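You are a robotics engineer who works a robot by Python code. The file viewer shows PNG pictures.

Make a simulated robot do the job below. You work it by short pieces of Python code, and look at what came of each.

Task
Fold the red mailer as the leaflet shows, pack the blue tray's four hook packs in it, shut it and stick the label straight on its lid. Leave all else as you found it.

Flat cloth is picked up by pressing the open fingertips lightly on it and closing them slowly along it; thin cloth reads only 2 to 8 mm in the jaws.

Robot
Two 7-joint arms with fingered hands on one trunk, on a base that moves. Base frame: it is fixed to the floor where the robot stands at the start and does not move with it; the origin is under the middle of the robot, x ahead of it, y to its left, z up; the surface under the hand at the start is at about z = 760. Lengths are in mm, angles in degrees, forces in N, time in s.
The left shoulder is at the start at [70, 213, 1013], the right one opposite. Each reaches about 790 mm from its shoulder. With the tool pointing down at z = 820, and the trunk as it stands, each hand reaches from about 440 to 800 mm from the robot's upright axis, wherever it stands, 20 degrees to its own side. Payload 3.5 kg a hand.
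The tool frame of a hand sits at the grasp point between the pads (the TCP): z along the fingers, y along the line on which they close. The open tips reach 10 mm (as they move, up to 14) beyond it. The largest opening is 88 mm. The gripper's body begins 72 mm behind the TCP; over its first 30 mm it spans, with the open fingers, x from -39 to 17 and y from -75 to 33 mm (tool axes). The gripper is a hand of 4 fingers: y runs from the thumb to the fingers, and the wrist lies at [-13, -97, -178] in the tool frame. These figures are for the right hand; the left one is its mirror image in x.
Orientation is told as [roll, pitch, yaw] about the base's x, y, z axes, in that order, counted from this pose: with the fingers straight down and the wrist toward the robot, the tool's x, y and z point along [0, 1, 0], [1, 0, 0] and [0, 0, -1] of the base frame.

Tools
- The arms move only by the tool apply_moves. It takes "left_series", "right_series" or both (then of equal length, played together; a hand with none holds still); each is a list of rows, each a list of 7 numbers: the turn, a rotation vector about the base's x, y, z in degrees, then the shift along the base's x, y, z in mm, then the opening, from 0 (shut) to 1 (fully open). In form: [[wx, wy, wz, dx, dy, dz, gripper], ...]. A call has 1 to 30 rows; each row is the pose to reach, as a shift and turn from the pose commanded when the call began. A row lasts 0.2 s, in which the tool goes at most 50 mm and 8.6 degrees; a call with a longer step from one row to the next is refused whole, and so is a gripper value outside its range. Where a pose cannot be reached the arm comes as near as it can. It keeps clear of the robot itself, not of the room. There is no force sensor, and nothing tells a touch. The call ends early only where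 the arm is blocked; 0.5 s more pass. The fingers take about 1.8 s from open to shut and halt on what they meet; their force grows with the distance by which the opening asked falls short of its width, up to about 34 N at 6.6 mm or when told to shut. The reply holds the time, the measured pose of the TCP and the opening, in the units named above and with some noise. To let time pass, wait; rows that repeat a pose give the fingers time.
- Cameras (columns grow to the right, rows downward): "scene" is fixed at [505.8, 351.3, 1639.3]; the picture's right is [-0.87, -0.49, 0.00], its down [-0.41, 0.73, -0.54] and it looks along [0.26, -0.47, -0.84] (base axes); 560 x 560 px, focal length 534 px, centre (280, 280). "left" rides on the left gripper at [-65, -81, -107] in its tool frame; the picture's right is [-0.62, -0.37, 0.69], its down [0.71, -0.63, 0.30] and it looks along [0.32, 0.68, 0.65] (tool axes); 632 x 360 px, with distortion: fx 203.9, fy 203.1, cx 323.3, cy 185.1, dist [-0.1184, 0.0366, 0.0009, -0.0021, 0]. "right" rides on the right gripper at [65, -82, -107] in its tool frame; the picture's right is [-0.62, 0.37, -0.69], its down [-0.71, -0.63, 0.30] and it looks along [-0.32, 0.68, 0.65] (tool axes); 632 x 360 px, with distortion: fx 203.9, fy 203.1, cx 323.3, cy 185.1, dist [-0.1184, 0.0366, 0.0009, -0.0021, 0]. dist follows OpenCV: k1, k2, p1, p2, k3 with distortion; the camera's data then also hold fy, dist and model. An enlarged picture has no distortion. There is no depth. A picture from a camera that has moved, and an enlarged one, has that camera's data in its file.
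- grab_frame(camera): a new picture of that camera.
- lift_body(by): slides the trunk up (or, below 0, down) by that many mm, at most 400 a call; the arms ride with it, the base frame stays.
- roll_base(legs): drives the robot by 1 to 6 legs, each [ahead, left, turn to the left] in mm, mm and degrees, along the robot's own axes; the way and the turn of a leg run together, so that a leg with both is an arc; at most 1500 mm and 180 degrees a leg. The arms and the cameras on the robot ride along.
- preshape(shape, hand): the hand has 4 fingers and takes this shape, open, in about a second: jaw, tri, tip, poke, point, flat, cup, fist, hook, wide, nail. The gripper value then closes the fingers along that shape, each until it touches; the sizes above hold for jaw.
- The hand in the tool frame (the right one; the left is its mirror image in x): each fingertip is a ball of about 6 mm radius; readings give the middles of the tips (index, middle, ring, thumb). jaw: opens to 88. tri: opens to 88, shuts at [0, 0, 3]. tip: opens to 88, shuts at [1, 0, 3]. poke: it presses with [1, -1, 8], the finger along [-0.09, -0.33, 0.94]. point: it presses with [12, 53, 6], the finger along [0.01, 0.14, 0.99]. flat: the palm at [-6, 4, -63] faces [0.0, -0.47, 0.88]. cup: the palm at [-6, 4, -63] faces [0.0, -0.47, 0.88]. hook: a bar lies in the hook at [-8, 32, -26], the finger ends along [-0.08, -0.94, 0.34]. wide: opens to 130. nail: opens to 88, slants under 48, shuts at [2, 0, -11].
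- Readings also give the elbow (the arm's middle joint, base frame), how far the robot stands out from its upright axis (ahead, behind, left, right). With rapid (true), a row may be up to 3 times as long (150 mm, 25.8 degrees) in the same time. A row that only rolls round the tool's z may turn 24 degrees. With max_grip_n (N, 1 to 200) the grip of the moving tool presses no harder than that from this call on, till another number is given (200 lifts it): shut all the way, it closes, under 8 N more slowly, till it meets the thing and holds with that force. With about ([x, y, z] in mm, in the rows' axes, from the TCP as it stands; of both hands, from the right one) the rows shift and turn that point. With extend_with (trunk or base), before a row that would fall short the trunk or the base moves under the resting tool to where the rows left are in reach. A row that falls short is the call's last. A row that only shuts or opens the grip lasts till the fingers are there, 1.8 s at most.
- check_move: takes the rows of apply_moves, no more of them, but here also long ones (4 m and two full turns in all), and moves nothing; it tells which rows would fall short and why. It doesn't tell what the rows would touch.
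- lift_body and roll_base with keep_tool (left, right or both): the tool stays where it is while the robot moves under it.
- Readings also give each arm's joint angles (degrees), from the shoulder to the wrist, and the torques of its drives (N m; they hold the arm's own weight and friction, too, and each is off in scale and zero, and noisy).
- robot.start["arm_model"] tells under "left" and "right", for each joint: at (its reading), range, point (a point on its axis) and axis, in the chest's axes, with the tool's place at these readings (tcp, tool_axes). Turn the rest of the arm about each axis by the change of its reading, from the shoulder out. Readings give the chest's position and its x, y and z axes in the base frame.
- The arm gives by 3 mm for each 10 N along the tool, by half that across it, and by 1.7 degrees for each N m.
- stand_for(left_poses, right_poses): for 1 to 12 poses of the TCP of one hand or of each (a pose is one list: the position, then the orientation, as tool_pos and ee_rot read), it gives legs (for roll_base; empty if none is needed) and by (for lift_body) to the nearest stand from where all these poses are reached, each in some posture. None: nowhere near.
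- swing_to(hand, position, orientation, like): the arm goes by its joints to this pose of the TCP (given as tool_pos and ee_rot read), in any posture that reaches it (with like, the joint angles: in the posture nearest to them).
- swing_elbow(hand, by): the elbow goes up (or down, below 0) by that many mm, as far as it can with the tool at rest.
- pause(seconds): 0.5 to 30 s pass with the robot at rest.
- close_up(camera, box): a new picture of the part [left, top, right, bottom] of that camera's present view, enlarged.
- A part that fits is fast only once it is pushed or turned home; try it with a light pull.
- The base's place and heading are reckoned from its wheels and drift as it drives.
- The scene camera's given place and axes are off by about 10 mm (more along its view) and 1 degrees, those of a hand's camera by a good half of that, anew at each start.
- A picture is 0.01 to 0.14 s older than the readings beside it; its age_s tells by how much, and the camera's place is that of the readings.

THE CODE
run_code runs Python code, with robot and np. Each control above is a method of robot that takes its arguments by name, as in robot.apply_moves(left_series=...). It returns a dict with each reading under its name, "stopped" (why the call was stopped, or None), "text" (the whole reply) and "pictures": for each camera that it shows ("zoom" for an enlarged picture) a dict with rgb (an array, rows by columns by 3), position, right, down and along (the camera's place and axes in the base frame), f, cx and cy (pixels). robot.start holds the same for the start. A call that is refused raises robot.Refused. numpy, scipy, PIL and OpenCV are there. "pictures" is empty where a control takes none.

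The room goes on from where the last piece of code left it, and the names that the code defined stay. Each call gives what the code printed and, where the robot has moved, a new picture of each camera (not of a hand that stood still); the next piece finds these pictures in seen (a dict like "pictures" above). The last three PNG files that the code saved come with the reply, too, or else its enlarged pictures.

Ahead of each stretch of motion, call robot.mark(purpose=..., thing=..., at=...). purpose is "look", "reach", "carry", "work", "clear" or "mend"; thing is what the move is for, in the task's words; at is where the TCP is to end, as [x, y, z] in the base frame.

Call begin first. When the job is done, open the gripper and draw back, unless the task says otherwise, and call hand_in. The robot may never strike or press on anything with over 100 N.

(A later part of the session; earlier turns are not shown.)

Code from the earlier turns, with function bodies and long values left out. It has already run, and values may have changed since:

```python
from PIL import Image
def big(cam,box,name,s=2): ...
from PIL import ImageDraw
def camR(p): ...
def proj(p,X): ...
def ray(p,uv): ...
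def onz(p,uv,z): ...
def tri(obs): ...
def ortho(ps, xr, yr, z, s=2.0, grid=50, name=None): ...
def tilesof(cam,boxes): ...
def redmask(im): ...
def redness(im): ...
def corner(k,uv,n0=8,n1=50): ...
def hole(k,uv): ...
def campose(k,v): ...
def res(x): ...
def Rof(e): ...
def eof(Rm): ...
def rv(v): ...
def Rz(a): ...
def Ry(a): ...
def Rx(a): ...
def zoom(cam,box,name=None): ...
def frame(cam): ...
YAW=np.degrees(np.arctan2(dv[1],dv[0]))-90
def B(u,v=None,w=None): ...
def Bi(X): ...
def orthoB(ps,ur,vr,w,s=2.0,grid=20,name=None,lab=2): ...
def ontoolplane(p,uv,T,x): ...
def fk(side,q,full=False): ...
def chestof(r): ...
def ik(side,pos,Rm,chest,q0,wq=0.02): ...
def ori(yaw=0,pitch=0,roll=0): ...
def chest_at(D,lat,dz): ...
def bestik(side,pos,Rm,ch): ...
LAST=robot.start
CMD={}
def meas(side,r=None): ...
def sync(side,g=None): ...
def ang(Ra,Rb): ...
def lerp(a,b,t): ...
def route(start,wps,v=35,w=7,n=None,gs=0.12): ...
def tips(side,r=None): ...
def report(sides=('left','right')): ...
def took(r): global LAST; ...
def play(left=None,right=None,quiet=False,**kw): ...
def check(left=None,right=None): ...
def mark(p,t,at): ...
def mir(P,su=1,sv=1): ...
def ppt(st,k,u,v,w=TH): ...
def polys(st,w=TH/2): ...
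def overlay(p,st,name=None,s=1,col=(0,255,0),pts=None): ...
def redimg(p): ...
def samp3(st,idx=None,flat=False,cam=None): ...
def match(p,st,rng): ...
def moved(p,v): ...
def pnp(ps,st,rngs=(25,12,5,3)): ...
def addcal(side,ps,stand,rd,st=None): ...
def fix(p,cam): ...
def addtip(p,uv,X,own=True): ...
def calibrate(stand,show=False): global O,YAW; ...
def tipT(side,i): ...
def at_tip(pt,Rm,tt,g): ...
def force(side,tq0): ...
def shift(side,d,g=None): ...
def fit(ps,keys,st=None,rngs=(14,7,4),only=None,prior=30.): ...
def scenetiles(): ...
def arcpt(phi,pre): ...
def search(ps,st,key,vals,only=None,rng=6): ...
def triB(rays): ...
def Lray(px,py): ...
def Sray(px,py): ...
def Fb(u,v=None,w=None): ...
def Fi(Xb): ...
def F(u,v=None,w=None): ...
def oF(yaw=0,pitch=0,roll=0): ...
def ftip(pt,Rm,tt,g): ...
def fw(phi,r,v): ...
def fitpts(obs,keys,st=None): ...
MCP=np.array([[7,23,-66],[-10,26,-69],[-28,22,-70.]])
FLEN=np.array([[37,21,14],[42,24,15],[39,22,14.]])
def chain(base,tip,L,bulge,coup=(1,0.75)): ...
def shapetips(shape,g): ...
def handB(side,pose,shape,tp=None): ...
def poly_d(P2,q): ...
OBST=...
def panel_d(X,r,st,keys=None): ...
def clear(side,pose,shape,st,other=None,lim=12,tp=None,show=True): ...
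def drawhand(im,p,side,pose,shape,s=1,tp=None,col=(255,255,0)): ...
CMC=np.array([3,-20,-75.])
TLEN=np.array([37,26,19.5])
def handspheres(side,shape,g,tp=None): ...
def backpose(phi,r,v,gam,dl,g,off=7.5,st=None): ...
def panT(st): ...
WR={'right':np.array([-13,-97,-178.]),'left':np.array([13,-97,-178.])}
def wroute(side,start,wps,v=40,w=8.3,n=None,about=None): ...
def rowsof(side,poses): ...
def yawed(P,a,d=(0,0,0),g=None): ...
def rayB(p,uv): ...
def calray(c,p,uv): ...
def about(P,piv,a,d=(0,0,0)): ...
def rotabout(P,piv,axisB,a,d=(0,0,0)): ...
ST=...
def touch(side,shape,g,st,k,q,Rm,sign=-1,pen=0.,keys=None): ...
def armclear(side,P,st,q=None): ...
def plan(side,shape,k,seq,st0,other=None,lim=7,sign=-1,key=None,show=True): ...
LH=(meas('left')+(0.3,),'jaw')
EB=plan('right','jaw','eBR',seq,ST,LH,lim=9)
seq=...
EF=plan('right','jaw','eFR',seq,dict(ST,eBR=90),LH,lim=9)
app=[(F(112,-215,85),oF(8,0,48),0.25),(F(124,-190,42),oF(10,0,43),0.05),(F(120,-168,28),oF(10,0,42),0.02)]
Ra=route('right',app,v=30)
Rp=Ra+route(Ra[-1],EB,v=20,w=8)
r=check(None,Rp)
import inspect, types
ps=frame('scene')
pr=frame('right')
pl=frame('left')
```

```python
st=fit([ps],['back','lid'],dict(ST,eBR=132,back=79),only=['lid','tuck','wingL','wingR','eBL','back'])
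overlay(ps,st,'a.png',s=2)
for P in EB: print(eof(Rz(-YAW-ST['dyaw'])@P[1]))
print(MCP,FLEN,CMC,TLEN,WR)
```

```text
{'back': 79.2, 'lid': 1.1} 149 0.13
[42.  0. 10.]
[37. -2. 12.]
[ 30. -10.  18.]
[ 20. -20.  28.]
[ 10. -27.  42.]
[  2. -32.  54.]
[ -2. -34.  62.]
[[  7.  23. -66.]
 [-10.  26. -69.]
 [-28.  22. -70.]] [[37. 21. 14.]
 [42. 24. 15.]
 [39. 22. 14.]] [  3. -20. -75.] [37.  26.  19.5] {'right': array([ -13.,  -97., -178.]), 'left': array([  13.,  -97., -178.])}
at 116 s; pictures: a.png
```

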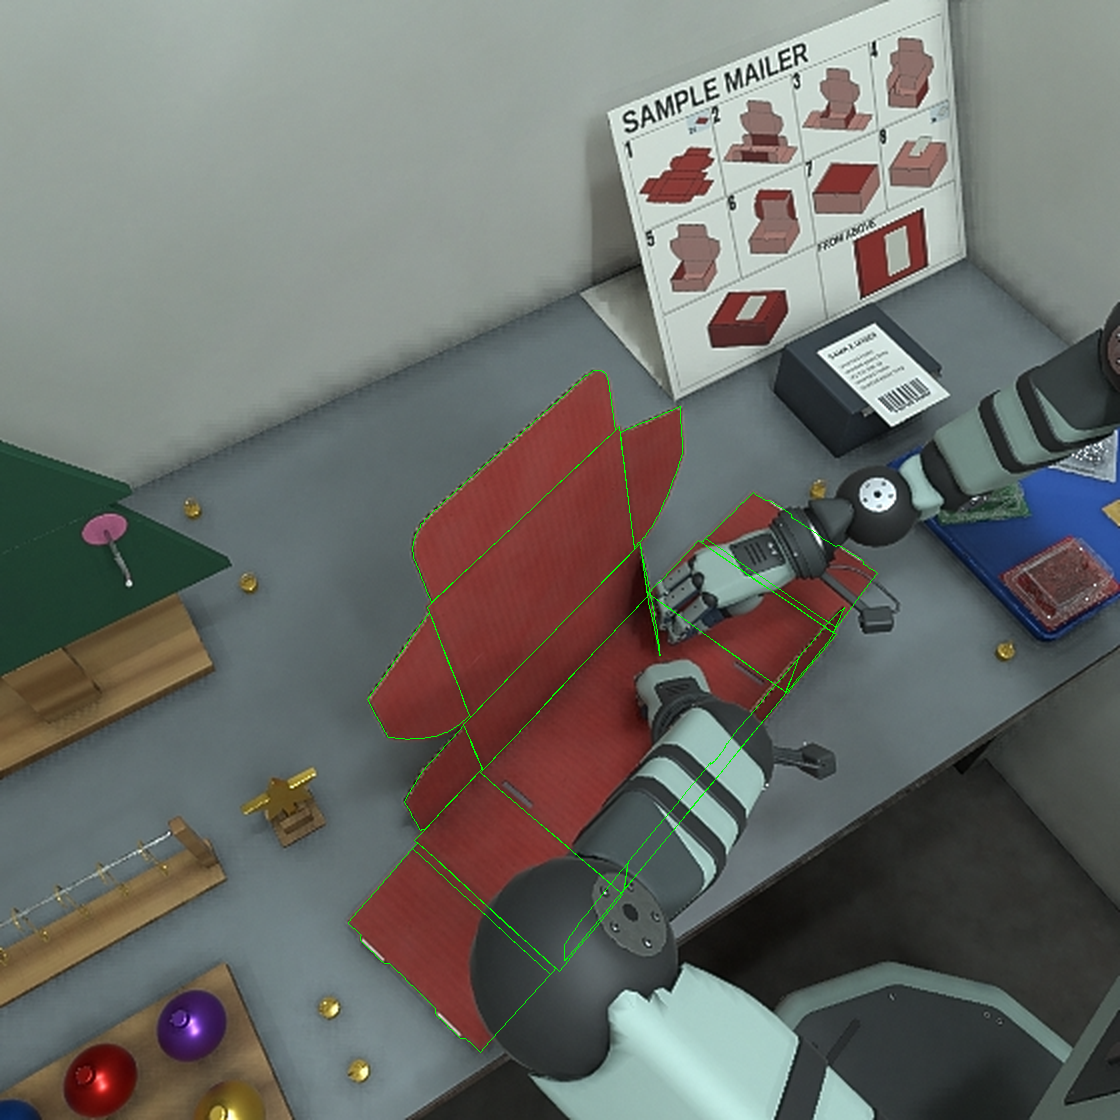

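```python
st=dict(ST,eBR=90)
W1=(F(16,-118,48),oF(58,-32,0),0.02)
W2=(F(0,-150,85),oF(48,-28,3),0.02)
R_=wroute('right','right',[W1,W2],v=30)
for P in R_: clear('right',P,'jaw',st,other=(CMD['left'],'jaw'),lim=14)
mark('reach','front right ear of the red mailer',W2[0])
play(right=R_)
```

```text
right eBR:mid2 -8,tip2 -7,tip3 -5,prox2 -3
    right eBR:tip0 -6,mid0 -6,mid1 -3,tip1 -1
    right eBR:tip0 8,mid1 13,tip1 13
    right 
right jaw box [ -46.4 -166.3   86.5] err [-1.  -2.3  1.5] rot [-0.2  0.1 -0.2] w 2.6 q [126.  32.  -6. 110. -51.   0. -76.]
   tips tool [[5.4, 6.1, 3.3], [-10.1, 6.6, 2.9], [-23.0, 6.2, -0.1], [0.2, -6.7, 1.4]] box [[-46.3, -157.5, 86.7], [-34.0, -167.0, 86.6], [-24.9, -176.5, 88.5], [-50.0, -170.2, 82.2]]
   tq [12.71, -3.21, 2.66, -0.94, -1.41, 0.07, 0.07]
at 118 s; pictures: scene, right
```

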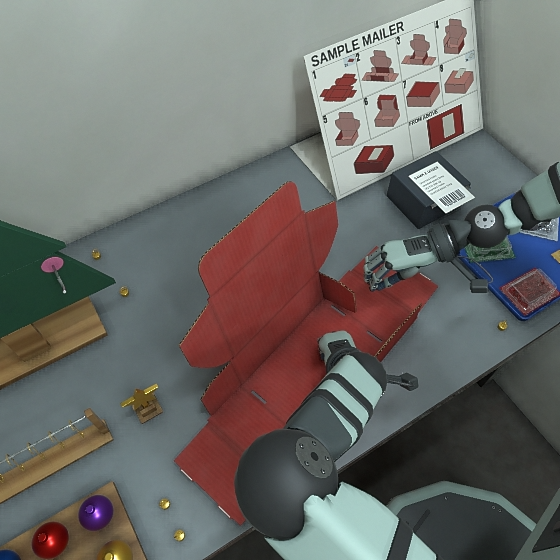

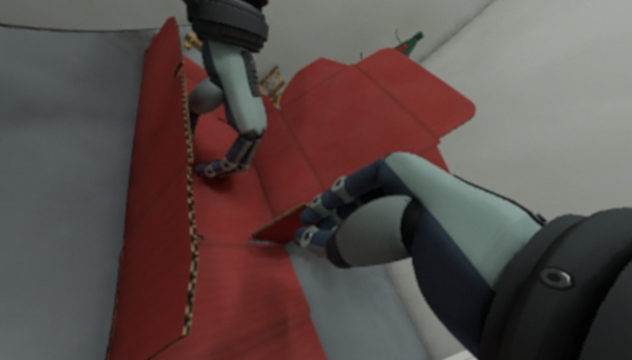

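```python
T=scenetiles()
st=fit(T,['du','dv','dyaw'],dict(ST,eBR=88),only=['inL','inR','outL','outR'])
st=fit(T,['back','lid','wingR'],st,only=['lid','tuck','wingL','wingR','eBL','back'])
z=zoom('scene',[300,250,430,380]); overlay(z,st,'a.png',s=1)
print(z['rgb'].shape)
pr=frame('right'); overlay(pr,st,'b.png',s=2)
```

```text
{'du': -51.3, 'dv': -14.4, 'dyaw': 2.4} 83 0.3
{'back': 76.6, 'lid': 3.6, 'wingR': 2.3} 25 0.21
(560, 560, 3)
at 118 s; pictures: a.png, b.png
```

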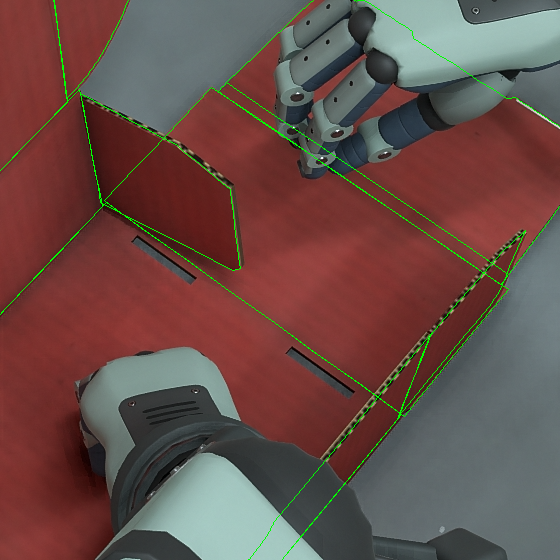

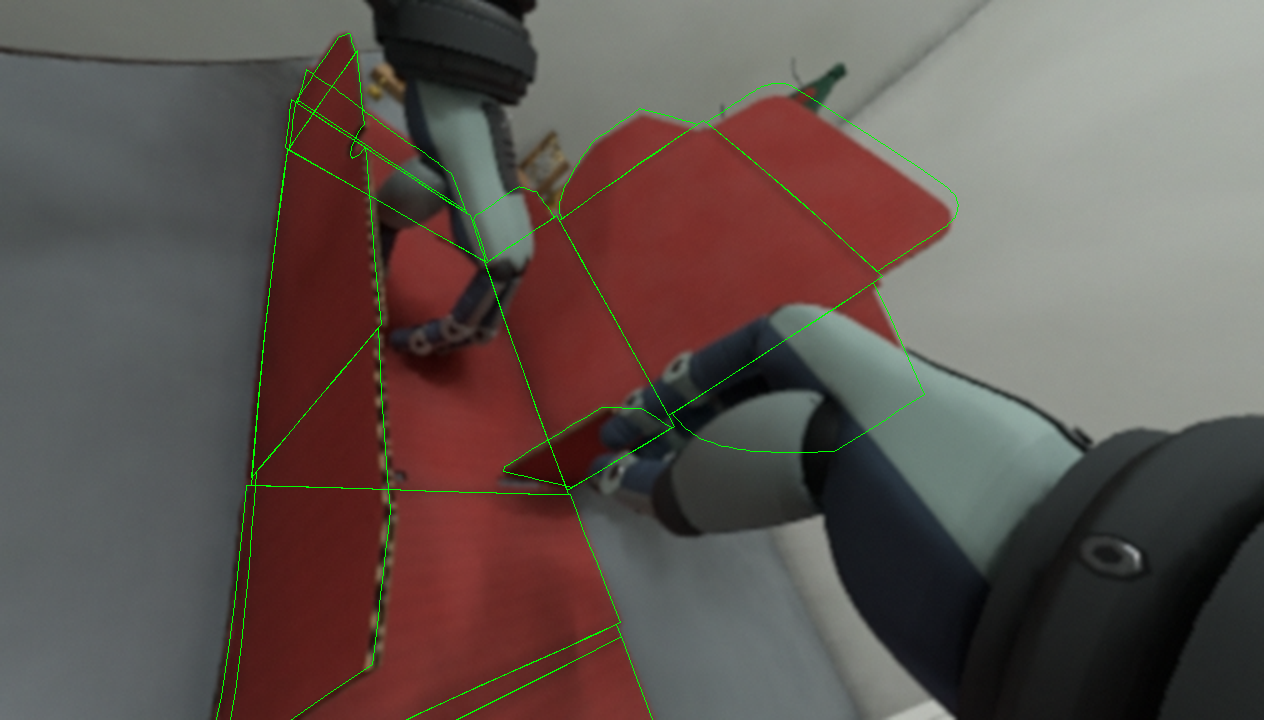

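```python
ps=frame('scene')
T2=tilesof('scene',[[170,170,350,350],[160,260,340,440]])
st=fit(T2+T,['back','lid','wingR','wingL'],dict(st,back=77,lid=1),only=['lid','tuck','wingL','wingR','eBL','back'])
overlay(ps,st,'a.png',s=2)
st=fitpts([(z,'eBR',(138.8,-188.2,0.75),(232,186)),(z,'eBR',(85.5,-188.2,0.75),(242,268))],['eBR'],st)
```

```text
{'back': 76.7, 'lid': 0.4, 'wingR': 4.0, 'wingL': 0.4} 280 0.24
{'eBR': 86.9} [ 0.5  1.7 -0.1 -1.5]
at 118 s; pictures: a.png
```

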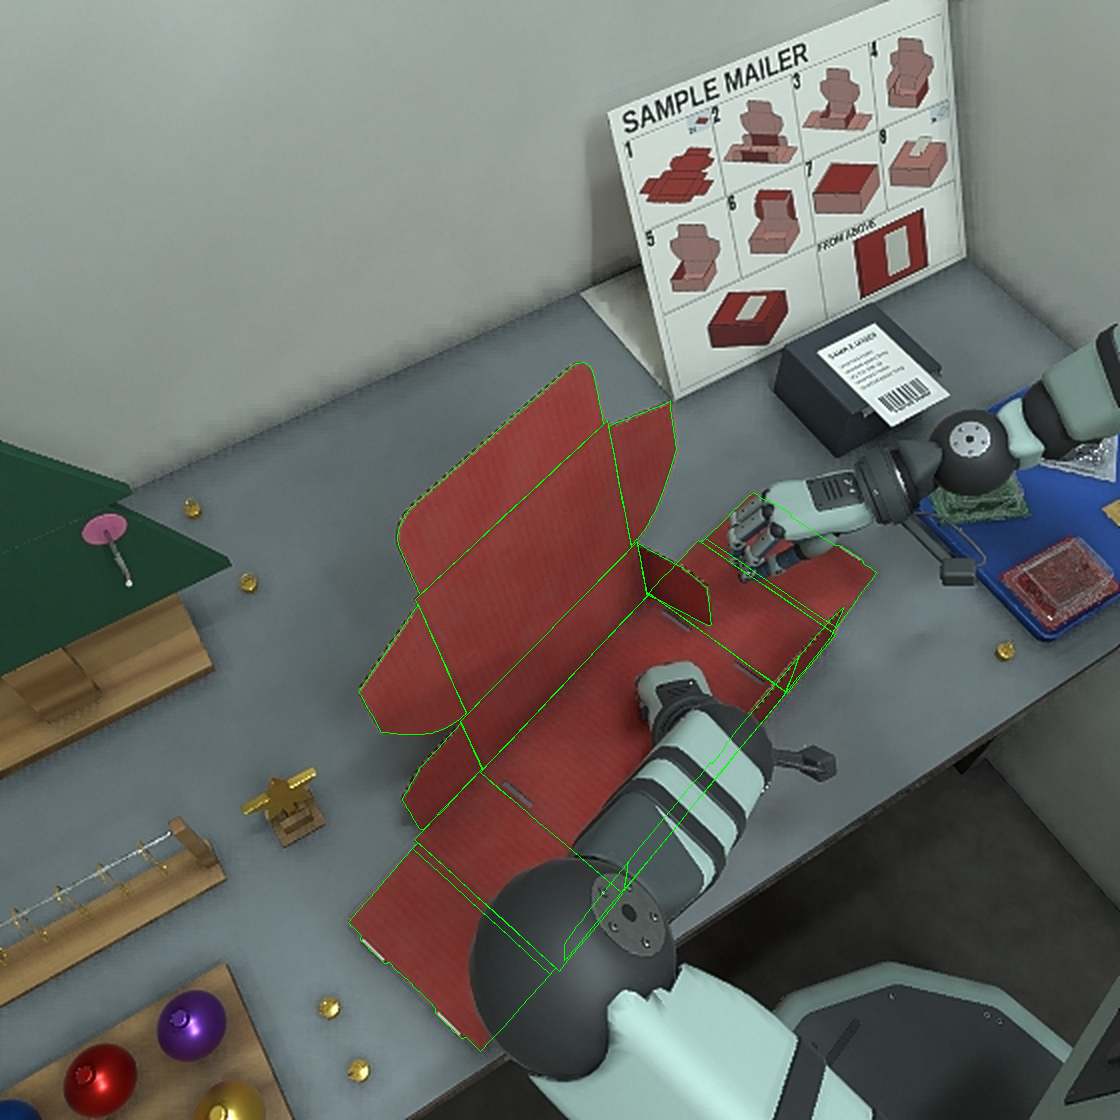

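```python
ST.update(st)
seq=[(0,(-103,-168),(25,-25,10),0.02),(25,(-103,-168),(42,-28,0),0.02),(50,(-103,-168),(60,-28,0),0.02),(75,(-103,-167),(75,-28,0),0.02),(100,(-103,-166),(88,-28,0),0.02),(120,(-103,-166),(95,-28,0),0.02),(134,(-103,-166),(98,-28,0),0.02)]
EF=plan('right','jaw','eFR',seq,ST,other=(CMD['left'],'jaw'),lim=12)
A0=(EF[0][0]+Rz(YAW)@np.array([-14,0,0.]),EF[0][1],0.02)
A1=(F(-50,-165,105),oF(38,-27,5),0.02); A2=(F(-112,-168,92),oF(27,-25,9),0.02)
R_=wroute('right','right',[A1,A2,A0],v=35)
for P in R_: clear('right',P,'jaw',ST,other=(CMD['left'],'jaw'),lim=16)
check(right=R_+route(A0,EF,v=20))
```

```text
0 tcp [-109. -168.   26.] q [117.  46. -11. 134. -59.  21. -98.] 0.0
    right eFR:prox2 0,mid2 1,prox1 1,mid1 3
25 tcp [ -78. -173.   25.] q [ 117.   42.  -10.  123.  -58.   10. -100.] 0.0
    right eFR:prox1 0,mid1 1,mid2 1,prox2 3 | outR:tip3 11 | table:tip3 12
50 tcp [ -53. -167.   25.] q [115.  36.  -7. 107. -57. -10. -91.] 0.0
    right eFR:prox1 0,mid1 1,mid2 3,tip1 5 | outR:tip3 10 | table:tip3 12
75 tcp [ -33. -150.   25.] q [109.  32.  -1.  91. -60. -25. -84.] 0.0
    right eFR:prox1 -0,mid1 1,tip1 5,mid2 6 | outR:tip3 10 | table:tip3 12
100 tcp [ -24. -126.   25.] q [103.  28.   7.  77. -62. -38. -79.] 0.0
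    right eFR:prox1 -0,mid1 1,mid0 4,tip1 5 | eBR:tip2 3,mid2 4,prox2 6 | outR:tip3 10 | table:tip3 11
120 tcp [ -25. -104.   25.] q [100.  26.  11.  72. -63. -44. -77.] 0.0
    right floor:tip3 10 | eFR:prox1 -0,mid0 0,mid1 1,tip0 1 | outR:tip3 12 | table:tip3 11
134 tcp [-29. -91.  25.] q [ 99.  24.  12.  71. -63. -45. -77.] 0.0
    right floor:tip3 10 | eFR:mid0 -0,tip0 1,prox0 1,prox1 3 | table:tip3 11
    right 
    right 
    right eFR:tip3 15
    right eFR:tip1 16
    right 
    right eFR:mid2 11,mid1 14,tip2 14
    right eFR:prox2 14,mid2 15,prox1 15 | table:tip3 13
every row is in reach
right fingertips at the last pose, as now bent (base frame): [[596.0, -79.0, 789.0], [611.0, -78.0, 789.0], [624.0, -80.0, 792.0], [601.0, -91.0, 784.0]]
at 118 s; pictures: scene
```

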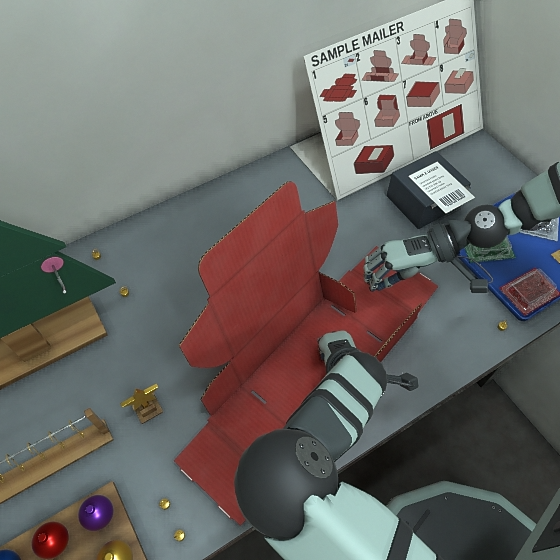

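```python
seq[3]=(75,(-103,-165),(75,-28,0),0.02); seq[4]=(100,(-103,-163),(88,-28,0),0.02); seq[5]=(120,(-103,-164),(95,-28,0),0.02)
EF=plan('right','jaw','eFR',seq,ST,show=False)
clear('left',CMD['left'],'jaw',dict(ST,eFR=134),lim=25)
mark('reach','front right ear of the red mailer',A0[0])
play(right=R_,quiet=True)
mark('work','fold the front right ear in',EF[-1][0])
play(right=route(A0,EF,v=18,w=7))
```

```text
left floor:tip2 -7,tip1 -5,tip3 -5,tip0 -4 | front:palm 11,tmeta 13,ring 15,tprox 15 | eFR:mcp 15,prox0 16,mid0 17,tip0 20 | table:tip3 -9,tip1 -8,tip0 -8,tip2 -5
right jaw box [ -79.6 -107.4   25.3] err [-3.1 -1.   0.5] rot [ 0.  -0.3  0.1] w 1.8 q [100.  26.  13.  74. -59. -46. -81.]
   tips tool [[5.4, 6.1, 3.3], [-10.1, 6.6, 2.9], [-23.0, 6.2, -0.1], [0.2, -6.7, 1.4]] box [[-86.1, -101.6, 25.3], [-71.0, -98.5, 25.9], [-58.0, -97.9, 28.5], [-78.8, -112.6, 21.0]]
   tq [14.59, -1.05, 3.26, -1.55, -1.16, 0.03, 0.13]
at 123 s; pictures: scene, right, left
```

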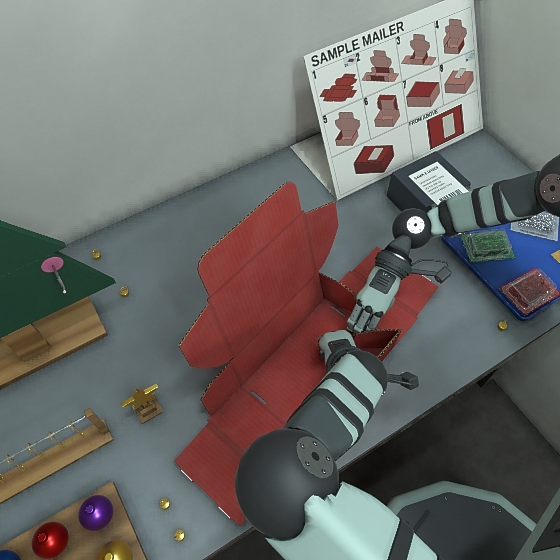

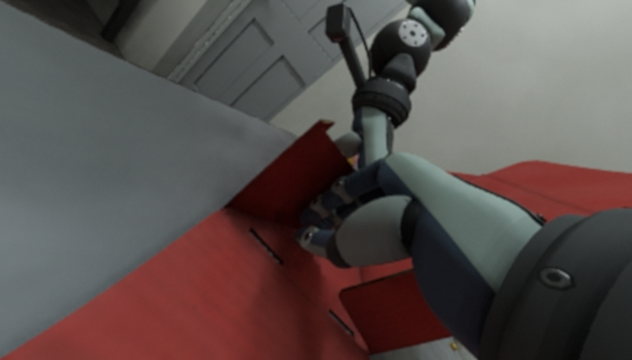

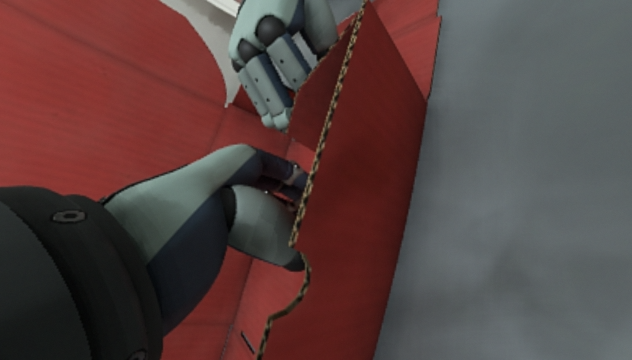

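```python
T=scenetiles(); T2=tilesof('scene',[[170,170,350,350],[160,260,340,440]])
st=fit(T,['du','dv','dyaw'],dict(ST,eFR=132),only=['inL','inR','outL','outR'])
st=fit(T2+T,['back','lid','wingR','wingL'],st,only=['lid','tuck','wingL','wingR','eBL','back'])
z=zoom('scene',[310,270,420,380]); overlay(z,st,'a.png',s=1.5)
pr=frame('right'); overlay(pr,st,'b.png',s=2)
```

```text
{'du': -52.1, 'dv': -13.7, 'dyaw': 2.3} 87 0.29
{'back': 76.6, 'lid': 0.3, 'wingR': 3.9, 'wingL': 0.5} 280 0.23
at 123 s; pictures: a.png, b.png
```

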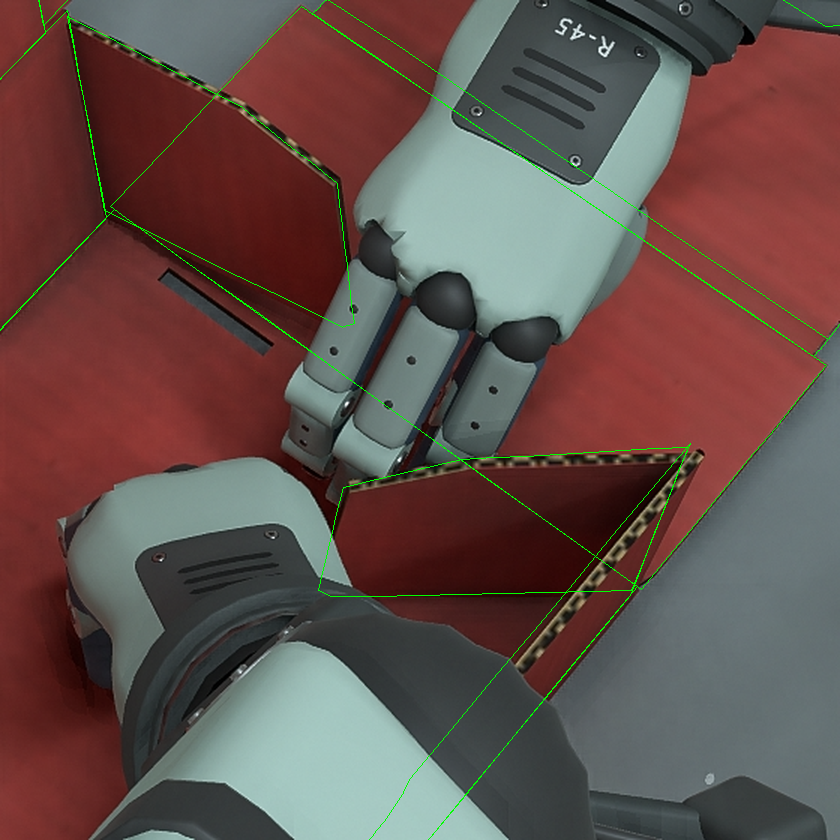

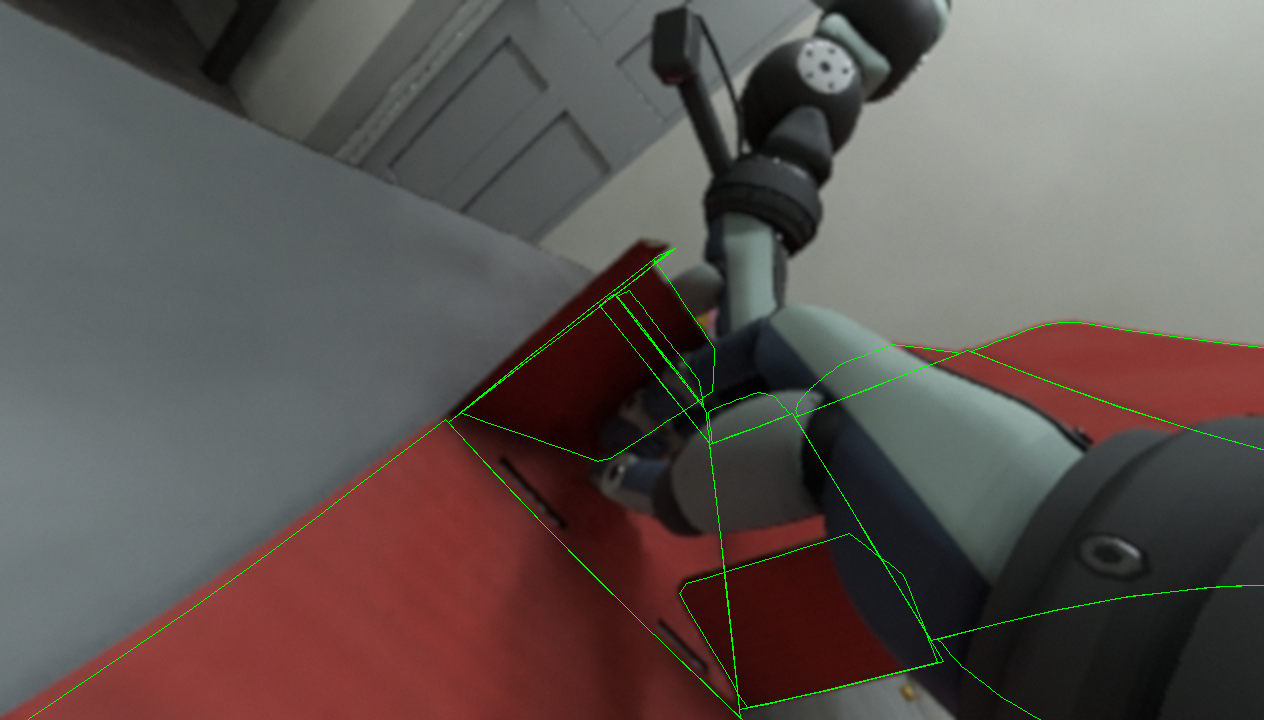

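```python
ST.update(du=st['du'],dv=st['dv'],dyaw=st['dyaw'],back=st['back'])
zs=zoom('scene',[105,365,185,445])
im=Image.fromarray(zs['rgb']).resize((1120,1120),Image.LANCZOS); d=ImageDraw.Draw(im)
for w in (0,20,40,60,80,100):
    x=proj(zs,B(np.array([[106,241,w]],float)))[0]*2; d.ellipse([x[0]-4,x[1]-4,x[0]+4,x[1]+4],outline=(0,255,0)); d.text((x[0]+5,x[1]),str(w),fill=(0,255,0))
for du_,dv_ in ((20,0),(0,20),(-20,0),(0,-20)):
    x=proj(zs,B(np.array([[106+du_,241+dv_,0]],float)))[0]*2; d.ellipse([x[0]-4,x[1]-4,x[0]+4,x[1]+4],outline=(0,255,255)); d.text((x[0]+5,x[1]),str((du_,dv_)),fill=(0,255,255))
im.save('a.png')
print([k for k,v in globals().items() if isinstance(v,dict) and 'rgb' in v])
```

```text
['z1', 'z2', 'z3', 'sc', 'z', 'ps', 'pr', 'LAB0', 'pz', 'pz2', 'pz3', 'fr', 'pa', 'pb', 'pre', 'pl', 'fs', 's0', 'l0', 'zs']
at 123 s; pictures: a.png
```

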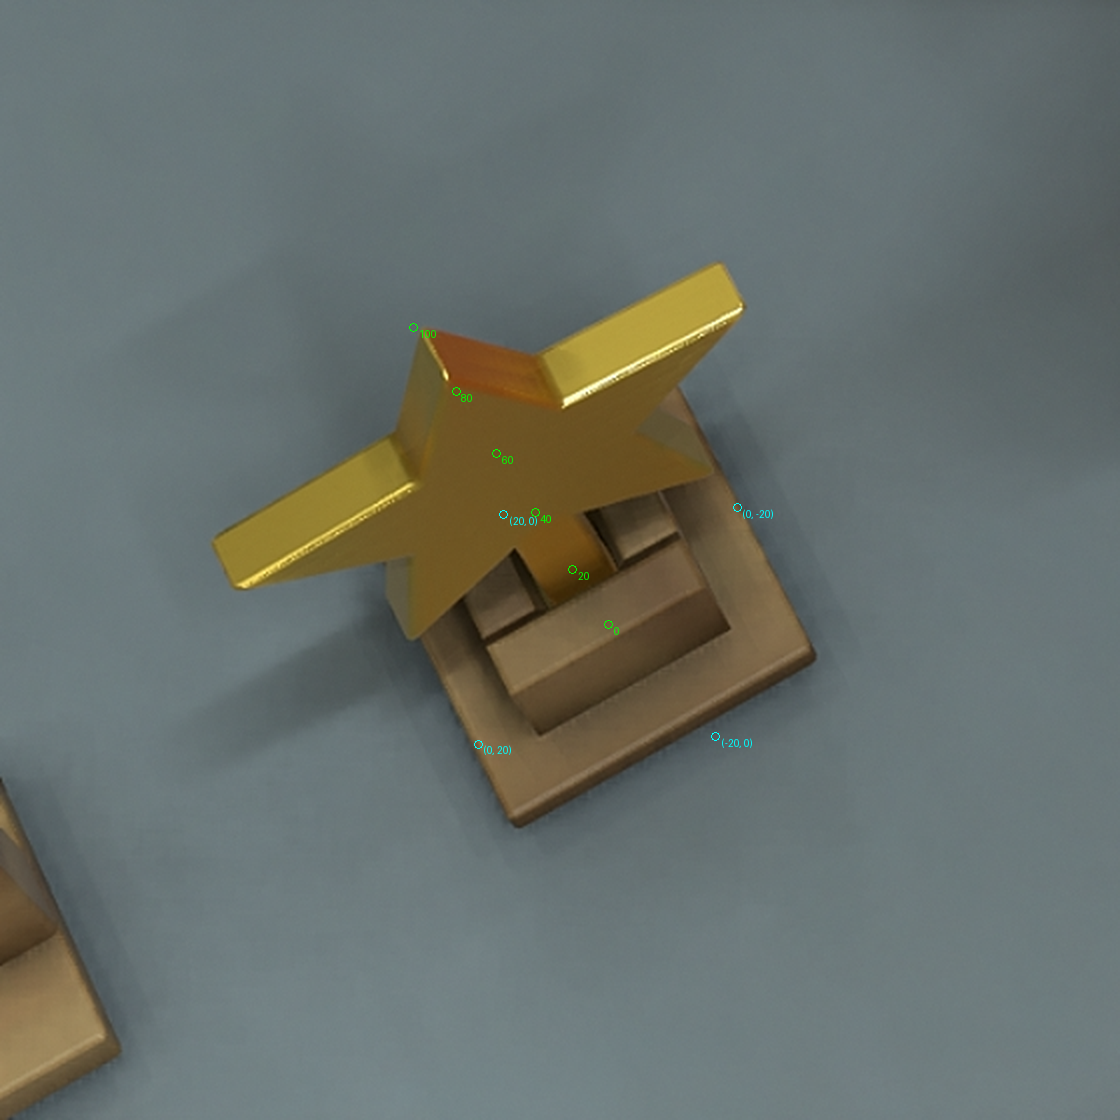

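```python
OBST['star']=[(107,240,60,16),(103,225,69,8),(99,213,72,6),(111,256,69,8),(115,267,72,6),(107,240,80,9),(107,240,90,6),(102,222,40,7),(112,258,40,7),(106,241,5,28),(107,240,30,10)]
ST.update(eFR=88,front=89)
res_=[]
for yaw in (0,-15,-30,-50,-70):
  for pitch in (0,-12,-25):
    for roll in (0,-20,-35):
      for q in ((104,168),(118,170)):
        P=touch('left','jaw',0.02,ST,'eBL',q,oF(yaw,pitch,roll))
        D=clear('left',P,'jaw',ST,show=False)
        X,r,N=handB('left',P,'jaw'); i=int(np.argmin(D['eBL']))
        m={k:round(float(v.min())) for k,v in D.items() if k!='eBL' and v.min()<30}
        res_.append((min(D['star'].min()-6,D['wingL'].min(),D['table'].min()+5,D['eFL'].min()),yaw,pitch,roll,q,Fi(Bi(P[0])).round(),N[i],Fi(X[i]).round(),m))
res_.sort(key=lambda z:-z[0])
for r in res_[:22]: print(r)
```

```text
(np.float64(11.255001253396472), -70, -25, 0, (104, 168), array([111., 168.,  19.]), 'prox0', array([104., 166.,  72.]), {'wingL': 17, 'outL': 22, 'strL': 25, 'inL': 27, 'table': 6, 'star': 25})
(np.float64(11.014711724131754), -50, -25, 0, (118, 170), array([124., 170.,  31.]), 'tmeta', array([ 98., 198.,  55.]), {'wingL': 11, 'table': 18, 'star': 25})
(np.float64(11.011358808866397), -70, 0, -20, (118, 170), array([103., 170.,  36.]), 'tprox', array([ 99., 190.,  48.]), {'wingL': 11, 'outL': 30, 'table': 22, 'star': 23})
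(np.float64(10.576310453373289), -50, 0, -20, (118, 170), array([110., 170.,  34.]), 'tprox', array([101., 190.,  54.]), {'wingL': 17, 'table': 20, 'star': 17})
(np.float64(10.360185525719768), -70, -25, 0, (118, 170), array([108., 170.,  34.]), 'prox0', array([104., 162.,  69.]), {'wingL': 10, 'table': 21})
(np.float64(10.30169404890777), -70, -12, -20, (118, 170), array([102., 170.,  36.]), 'tprox', array([ 98., 192.,  44.]), {'wingL': 10, 'outL': 28, 'table': 23, 'star': 17})
(np.float64(9.21824084288955), -70, 0, -20, (104, 168), array([100., 168.,  22.]), 'tmeta', array([102., 194.,  58.]), {'wingL': 15, 'outL': 17, 'strL': 27, 'table': 8, 'star': 15})
(np.float64(8.911697469836199), -70, -12, 0, (104, 168), array([114., 168.,  18.]), 'tmeta', array([101., 198.,  63.]), {'wingL': 9, 'outL': 27, 'table': 7, 'star': 27})
(np.float64(8.795436014362572), -50, -12, -20, (118, 170), array([110., 170.,  34.]), 'tprox', array([ 99., 193.,  49.]), {'wingL': 20, 'table': 21, 'star': 15})
(np.float64(8.560465503868045), -50, -12, 0, (104, 168), array([128., 168.,  15.]), 'tmeta', array([106., 192.,  60.]), {'wingL': 16, 'table': 4, 'star': 21})
(np.float64(8.39653734251754), -70, -25, -20, (118, 170), array([101., 170.,  36.]), 'tprox', array([ 96., 193.,  39.]), {'wingL': 16, 'outL': 27, 'table': 23, 'star': 14})
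(np.float64(8.22045996283211), -50, -25, -20, (118, 170), array([109., 170.,  34.]), 'tprox', array([ 97., 190.,  37.]), {'wingL': 21, 'outL': 29, 'table': 21, 'star': 14})
(np.float64(8.135693807091105), -30, -25, 0, (118, 170), array([143., 170.,  26.]), 'tmeta', array([106., 189.,  62.]), {'wingL': 16, 'table': 13, 'star': 14})
(np.float64(6.244502910916253), -50, -25, 0, (104, 168), array([132., 168.,  14.]), 'tmeta', array([100., 202.,  62.]), {'wingL': 24, 'table': 1, 'star': 15})
(np.float64(6.1931459097344685), -50, -12, 0, (118, 170), array([124., 170.,  31.]), 'tmeta', array([103., 193.,  63.]), {'wingL': 6, 'table': 19})
(np.float64(6.1668939911997995), -30, -12, 0, (104, 168), array([138., 168.,  13.]), 'tmeta', array([108., 183.,  70.]), {'wingL': 13, 'table': 1, 'star': 16})
(np.float64(4.991303607210398), -15, -12, 0, (104, 168), array([143., 168.,  12.]), 'tmeta', array([110., 174.,  69.]), {'wingL': 6, 'table': 0, 'star': 14})
(np.float64(4.764532215207854), -15, -25, 0, (118, 170), array([153., 170.,  24.]), 'tmeta', array([108., 180.,  72.]), {'wingL': 11, 'table': 11, 'star': 11})
(np.float64(4.325034370581527), -30, -12, 0, (118, 170), array([133., 170.,  28.]), 'tmeta', array([105., 184.,  61.]), {'wingL': 4, 'table': 17, 'star': 20})
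(np.float64(4.151732164360951), -50, 0, 0, (104, 168), array([122., 168.,  17.]), 'tmeta', array([106., 184.,  67.]), {'wingL': 4, 'table': 7, 'star': 29})
(np.float64(3.4668664054082647), -70, -12, -20, (104, 168), array([ 99., 168.,  22.]), 'tprox', array([ 95., 190.,  30.]), {'wingL': 15, 'outL': 16, 'strL': 25, 'inL': 27, 'table': 10, 'star': 9})
(np.float64(3.1237452165113204), -50, -25, -20, (104, 168), array([107., 168.,  20.]), 'tprox', array([ 94., 193.,  30.]), {'wingL': 27, 'outL': 17, 'strL': 21, 'inL': 23, 'table': 7, 'star': 9})
at 123 s; pictures: none, as the robot has not moved
```

```python
RH=(F(-28,18,1),oF(38,0),0.3)
seq=[(0,(110,170),(-70,-25,0),0.02),(25,(108,172),(-68,-25,0),0.02),(50,(106,174),(-66,-26,0),0.02),(75,(104,174),(-64,-28,0),0.02),(100,(103,174),(-62,-31,0),0.02),(120,(103,174),(-62,-33,0),0.02),(134,(103,174),(-62,-34,0),0.02)]
EBL=plan('left','jaw','eBL',seq,ST,other=(RH,'jaw'),lim=14)
clear('right',RH,'jaw',dict(ST,eBL=134),lim=25)
L0=(EBL[0][0]+Rz(YAW)@np.array([8,0,0.]),EBL[0][1],0.02)
Lw=[(F(-26,-12,60),oF(-38,0),0.3),(F(-18,25,112),oF(-45,-6),0.2),(F(10,130,122),oF(-60,-18),0.02),(F(60,205,118),oF(-70,-25),0.02),(F(106,212,95),oF(-70,-25),0.02),(F(116,195,52),oF(-70,-25),0.02),L0]
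RL=wroute('left','left',Lw,v=38)
Rw=[(F(-23,-128,32),oF(92,-28),0.02),(F(-22,-138,60),oF(86,-26),0.02),(F(-22,-130,105),oF(72,-20),0.1),(F(-25,-60,112),oF(52,-8),0.25),(F(-28,10,75),oF(38,0),0.3),(F(-28,18,22),oF(38,0),0.3)]
RR=wroute('right','right',Rw,v=34,n=len(RL)-1)+[RH]
print(len(RL),len(RR))
for a,b in zip(RL,RR):
    print(Fi(Bi(a[0])).round(),Fi(Bi(b[0])).round()); clear('left',a,'jaw',ST,other=(b,'jaw'),lim=16); clear('right',b,'jaw',ST,lim=14)
check(left=RL+EBL,right=RR)
```

```text
0 tcp [109. 170.  26.] q [ 93.  39.  44.  67. -19. -37. -88.] 0.0
    left eBL:prox0 0,tprox 4,tmeta 6,mid0 6 | table:tip3 13
25 tcp [ 83. 177.  30.] q [ 98.  44.  40.  79. -18. -31. -91.] 0.0
    left eBL:prox0 0,mid0 4,tip0 10
50 tcp [ 54. 170.  35.] q [101.  48.  38.  90. -17. -23. -93.] 0.0
    left eBL:prox0 0,mid0 2,tip0 6,prox1 9
75 tcp [ 33. 148.  38.] q [102.  50.  38.  98. -18. -15. -95.] 0.0
    left eBL:prox0 0,mid0 0,tip0 2,prox1 3
100 tcp [ 24. 121.  39.] q [ 99.  49.  40. 102. -21.  -8. -96.] 0.0
    left eBL:mid1 -0,prox1 1,mid0 1,tip0 1
120 tcp [ 25. 101.  39.] q [ 97.  47.  41. 102. -23.  -6. -96.] 0.0
    left eFL:cam 11 | eBL:mid1 0,tip1 2,prox1 4,tip0 5
134 tcp [29. 87. 38.] q [ 95.  45.  43. 101. -24.  -5. -96.] 0.0
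    left eFL:cam 1 | eBL:mid1 -0,mid2 1,tip2 2,tip1 2
    right floor:tip2 -7,tip1 -5,tip3 -5,tip0 -4 | front:palm 12,tmeta 14,ring 15,tprox 16 | table:tip3 -9,tip1 -8,tip0 -8,tip2 -5
15 15
[-27. -16.  37.] [ -24. -119.   30.]
    left 
    right eFR:prox0 -8,mid0 -6,tip0 -3,tip1 -1 | eBR:tip2 7,mid2 9,prox2 10
[-24.  -5.  69.] [ -22. -133.   47.]
    left 
    right eFR:mid1 -5,tip1 -1,mid0 1,tip0 2 | eBR:mid2 9,tip2 9,prox2 12
[-20.  14.  96.] [ -22. -136.   68.]
    left 
    right eFR:tip0 4,tip1 5,mid0 6,mid1 8 | eBR:mid2 14
[-15.  34. 113.] [ -21. -132.   87.]
    left 
    right eFR:tip0 9
[ -7.  59. 115.] [ -22. -129.  105.]
    left 
    right 
[ -0.  83. 117.] [ -21. -110.  106.]
    left 
    right 
[  6. 108. 120.] [-21. -92. 108.]
    left 
    right 
[ 12. 133. 122.] [-23. -75. 110.]
    left 
    right 
[ 27. 155. 120.] [-25. -59. 111.]
    left 
    right 
[ 42. 177. 119.] [-25. -37. 100.]
    left 
    right 
[ 56. 199. 118.] [-26. -17.  89.]
    left 
    right 
[ 84. 209. 106.] [-27.   4.  78.]
    left 
    right 
[108. 208.  85.] [-28.  13.  53.]
    left 
    right 
[116. 195.  52.] [-28.  18.  22.]
    left eBL:mid0 13,tip0 14
    right floor:tip3 11,tip1 11,tip0 11 | table:tip3 12,tip1 13,tip0 13
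[117. 170.  26.] [-28.  18.   1.]
    left eBL:prox0 8,tmeta 8,tprox 10,mid0 14 | wingL:mcp 15 | table:tip3 13
    right floor:tip2 -7,tip1 -5,tip3 -5,tip0 -4 | front:palm 12 | table:tip3 -9,tip1 -8,tip0 -8,tip2 -5
every row is in reach
left fingertips at the last pose, as now bent (base frame): [[691.0, 63.0, 811.0], [704.0, 67.0, 811.0], [717.0, 73.0, 813.0], [685.0, 96.0, 789.0]]
right fingertips at the last pose, as now bent (base frame): [[624.0, 29.0, 762.0], [632.0, 17.0, 762.0], [638.0, 5.0, 765.0], [615.0, 19.0, 763.0]]
at 123 s; pictures: scene
```

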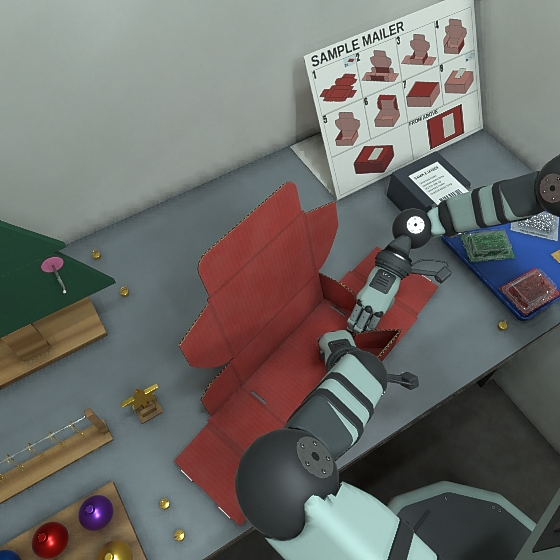

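```python
seq=[(0,(110,170),(-70,-25,0),0.02),(25,(107,172),(-70,-25,0),0.02),(50,(104,174),(-71,-26,0),0.02),(75,(101,174),(-72,-28,0),0.02),(100,(100,174),(-74,-29,0),0.02),(120,(100,173),(-76,-30,0),0.02),(135,(100,172),(-78,-30,0),0.02)]
EBL=plan('left','jaw','eBL',seq,ST,other=(RH,'jaw'),lim=14)
Rw=[(F(-24,-122,26),oF(94,-28),0.02),(F(-21,-148,34),oF(88,-27),0.02),(F(-22,-148,85),oF(78,-23),0.05),(F(-23,-120,112),oF(68,-17),0.12),(F(-25,-60,112),oF(52,-8),0.25),(F(-28,10,75),oF(38,0),0.3),(F(-28,18,20),oF(38,0),0.3)]
RR=Rw[:2]+wroute('right',Rw[1],Rw[2:],v=38)+[RH]
RL=[CMD['left']]*2+wroute('left','left',Lw,v=42)
print(len(RL),len(RR))
n=max(len(RL),len(RR))
for i in range(n):
    a,b=RL[min(i,len(RL)-1)],RR[min(i,len(RR)-1)]
    Da=clear('left',a,'jaw',ST,other=(b,'jaw'),show=False); Db=clear('right',b,'jaw',ST,show=False)
    print(i,{k:round(float(v.min())) for k,v in Da.items() if v.min()<20},{k:round(float(v.min())) for k,v in Db.items() if v.min()<12})
```

```text
0 tcp [109. 170.  26.] q [ 93.  39.  44.  67. -19. -37. -88.] 0.0
    left eBL:prox0 0,tprox 4,tmeta 6,mid0 6 | table:tip3 13
25 tcp [ 83. 177.  29.] q [ 97.  43.  41.  77. -19. -33. -91.] 0.0
    left eBL:prox0 0,mid0 4,tip0 10
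50 tcp [ 54. 170.  33.] q [100.  46.  38.  86. -18. -30. -94.] 0.0
    left eBL:prox0 -0,mid0 1,tip0 6,prox1 8
75 tcp [ 32. 147.  35.] q [101.  47.  38.  92. -19. -26. -96.] 0.0
    left eBL:mid0 0,prox0 0,prox1 0,tip0 1
100 tcp [ 23. 123.  36.] q [100.  45.  39.  94. -20. -24. -96.] 0.0
    left eBL:mid1 0,prox1 0,tip1 3,mid0 4
120 tcp [ 24. 103.  36.] q [ 98.  43.  40.  92. -21. -25. -96.] 0.0
    left eBL:mid1 0,mid2 1,tip2 2,prox1 2
135 tcp [27. 91. 35.] q [ 97.  40.  41.  89. -21. -27. -95.] 0.0
    left eBL:mid2 -0,tip2 1,mid1 3,prox2 4
15 14
0 {'floor': -7, 'front': 13, 'table': -9} {'eFR': -8, 'eBR': 4, 'outR': 11}
1 {'floor': -7, 'front': 13, 'table': -9} {'eFR': 9}
2 {'front': 18} {'eFR': 11}
3 {} {}
4 {} {}
5 {} {}
6 {} {}
7 {} {}
8 {} {}
9 {} {}
10 {} {}
11 {} {}
12 {'wingL': 20} {'floor': 9, 'table': 10}
13 {'eBL': 13, 'star': 18} {'floor': -7, 'front': 12, 'table': -9}
14 {'eBL': 8, 'wingL': 15, 'table': 13} {'floor': -7, 'front': 12, 'table': -9}
at 123 s; pictures: none, as the robot has not moved
```

```python
mark('reach','back left ear of the red mailer (right hand holds its floor)',L0[0])
play(left=RL,right=RR)
T=scenetiles()
st=fit(T,['du','dv','dyaw'],ST,only=['inL','inR','outL','outR'])
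z=zoom('scene',[310,260,430,380]); overlay(z,st,'a.png',s=1.5)
```

```text
left jaw box [ 57.9 162.4  26.2] err [-0.6  1.9  0.5] rot [-0.1  0.  -0.3] w 2.4 q [ 91.  39.  50.  66. -13. -39. -92.]
   tips tool [[-5.5, 7.5, 3.4], [8.7, 7.0, 2.7], [23.3, 6.7, 0.2], [0.6, -7.5, 1.7]] box [[55.8, 152.7, 26.4], [68.7, 158.7, 26.8], [81.8, 165.4, 28.9], [56.1, 168.3, 21.5]]
   tq [10.9, 0.13, 5.86, -0.69, -1.35, -0.04, 0.09]
right jaw box [-79.7   3.3  10.5] err [1.1 0.1 9.5] rot [-0.  -0.1  0.2] w 27.7 q [126.  -9.  19. 110.  -4.  18. -25.]
   tips tool [[5.3, 18.5, 3.4], [-8.8, 18.1, 3.0], [-23.7, 18.6, 0.6], [-0.3, -20.2, 2.2]] box [[-69.0, 19.3, 7.2], [-60.2, 8.3, 7.6], [-50.1, -2.7, 10.0], [-94.8, -10.0, 8.3]]
   tq [5.66, -0.86, 0.59, 0.82, 0.56, -0.81, 0.02]
{'du': -52.2, 'dv': -13.7, 'dyaw': 2.3} 91 0.28
at 127 s; pictures: scene, right, left, a.png
```

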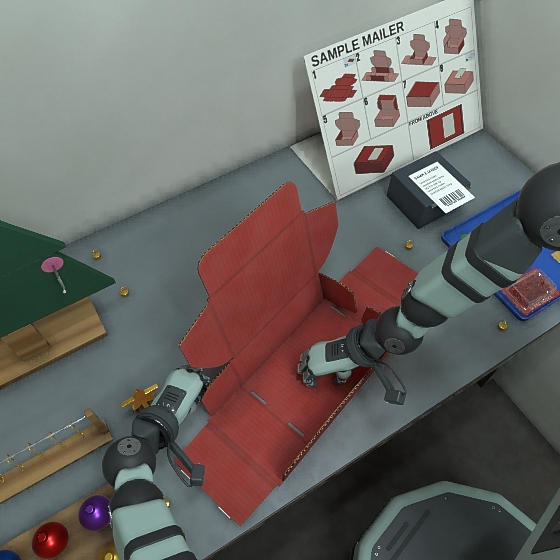

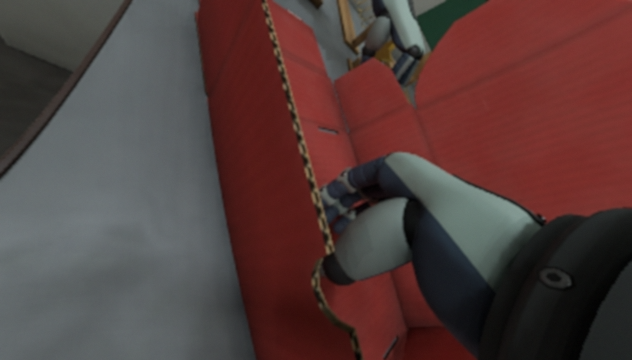

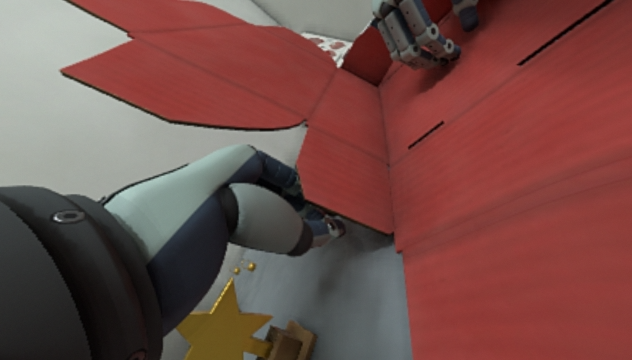

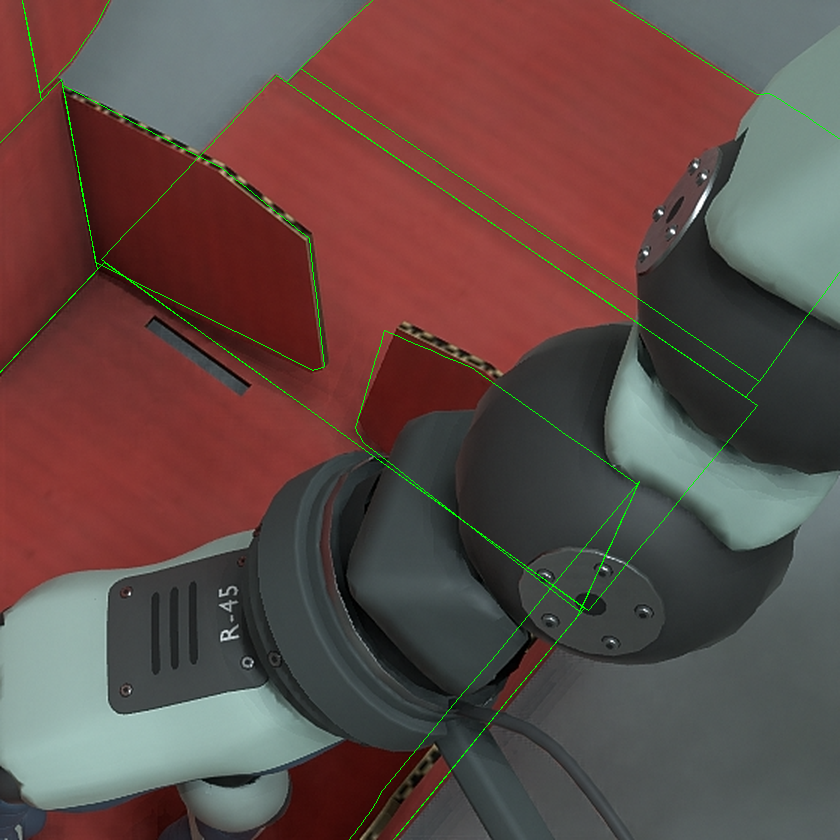

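```python
st=fitpts([(z,'eFR',(-138.8,-188.2,0.75),(401/1.5,326/1.5)),(z,'eFR',(-151.2,-163.4,0.75),(493/1.5,369/1.5))],['eFR','front'],ST)
ST.update(eFR=st['eFR'],front=st['front'])
mark('work','fold the back left ear in',EBL[-1][0])
play(left=route('left',EBL,v=20,w=7))
T2=tilesof('scene',[[170,170,350,350],[160,260,340,440]])
st=fit(T2,['back','lid'],ST,only=['lid','tuck','wingL','wingR','back'])
z=zoom('scene',[200,330,330,460]); overlay(z,dict(st,eBL=133),'a.png',s=1.5)
```

```text
{'eFR': 86.6, 'front': 85.7} [ 1.4  0.3 -1.4  0.3]
left jaw box [-30.4  78.   36.8] err [-1.5 -0.2  1.7] rot [-0.1 -0.4  0.2] w 2.4 q [ 94.  43.  48.  91. -14. -26. -99.]
   tips tool [[-5.1, 6.8, 2.6], [10.1, 6.9, 4.3], [22.5, 8.5, 0.1], [0.6, -7.5, 1.7]] box [[-33.6, 69.8, 38.0], [-18.6, 72.6, 36.7], [-6.8, 76.4, 41.2], [-31.2, 83.6, 31.6]]
   tq [8.88, -1.06, 6.65, 0.37, -1.55, -0.13, 0.1]
{'back': 74.6, 'lid': 0.5} 138 0.25
at 130 s; pictures: scene, left, a.png
```

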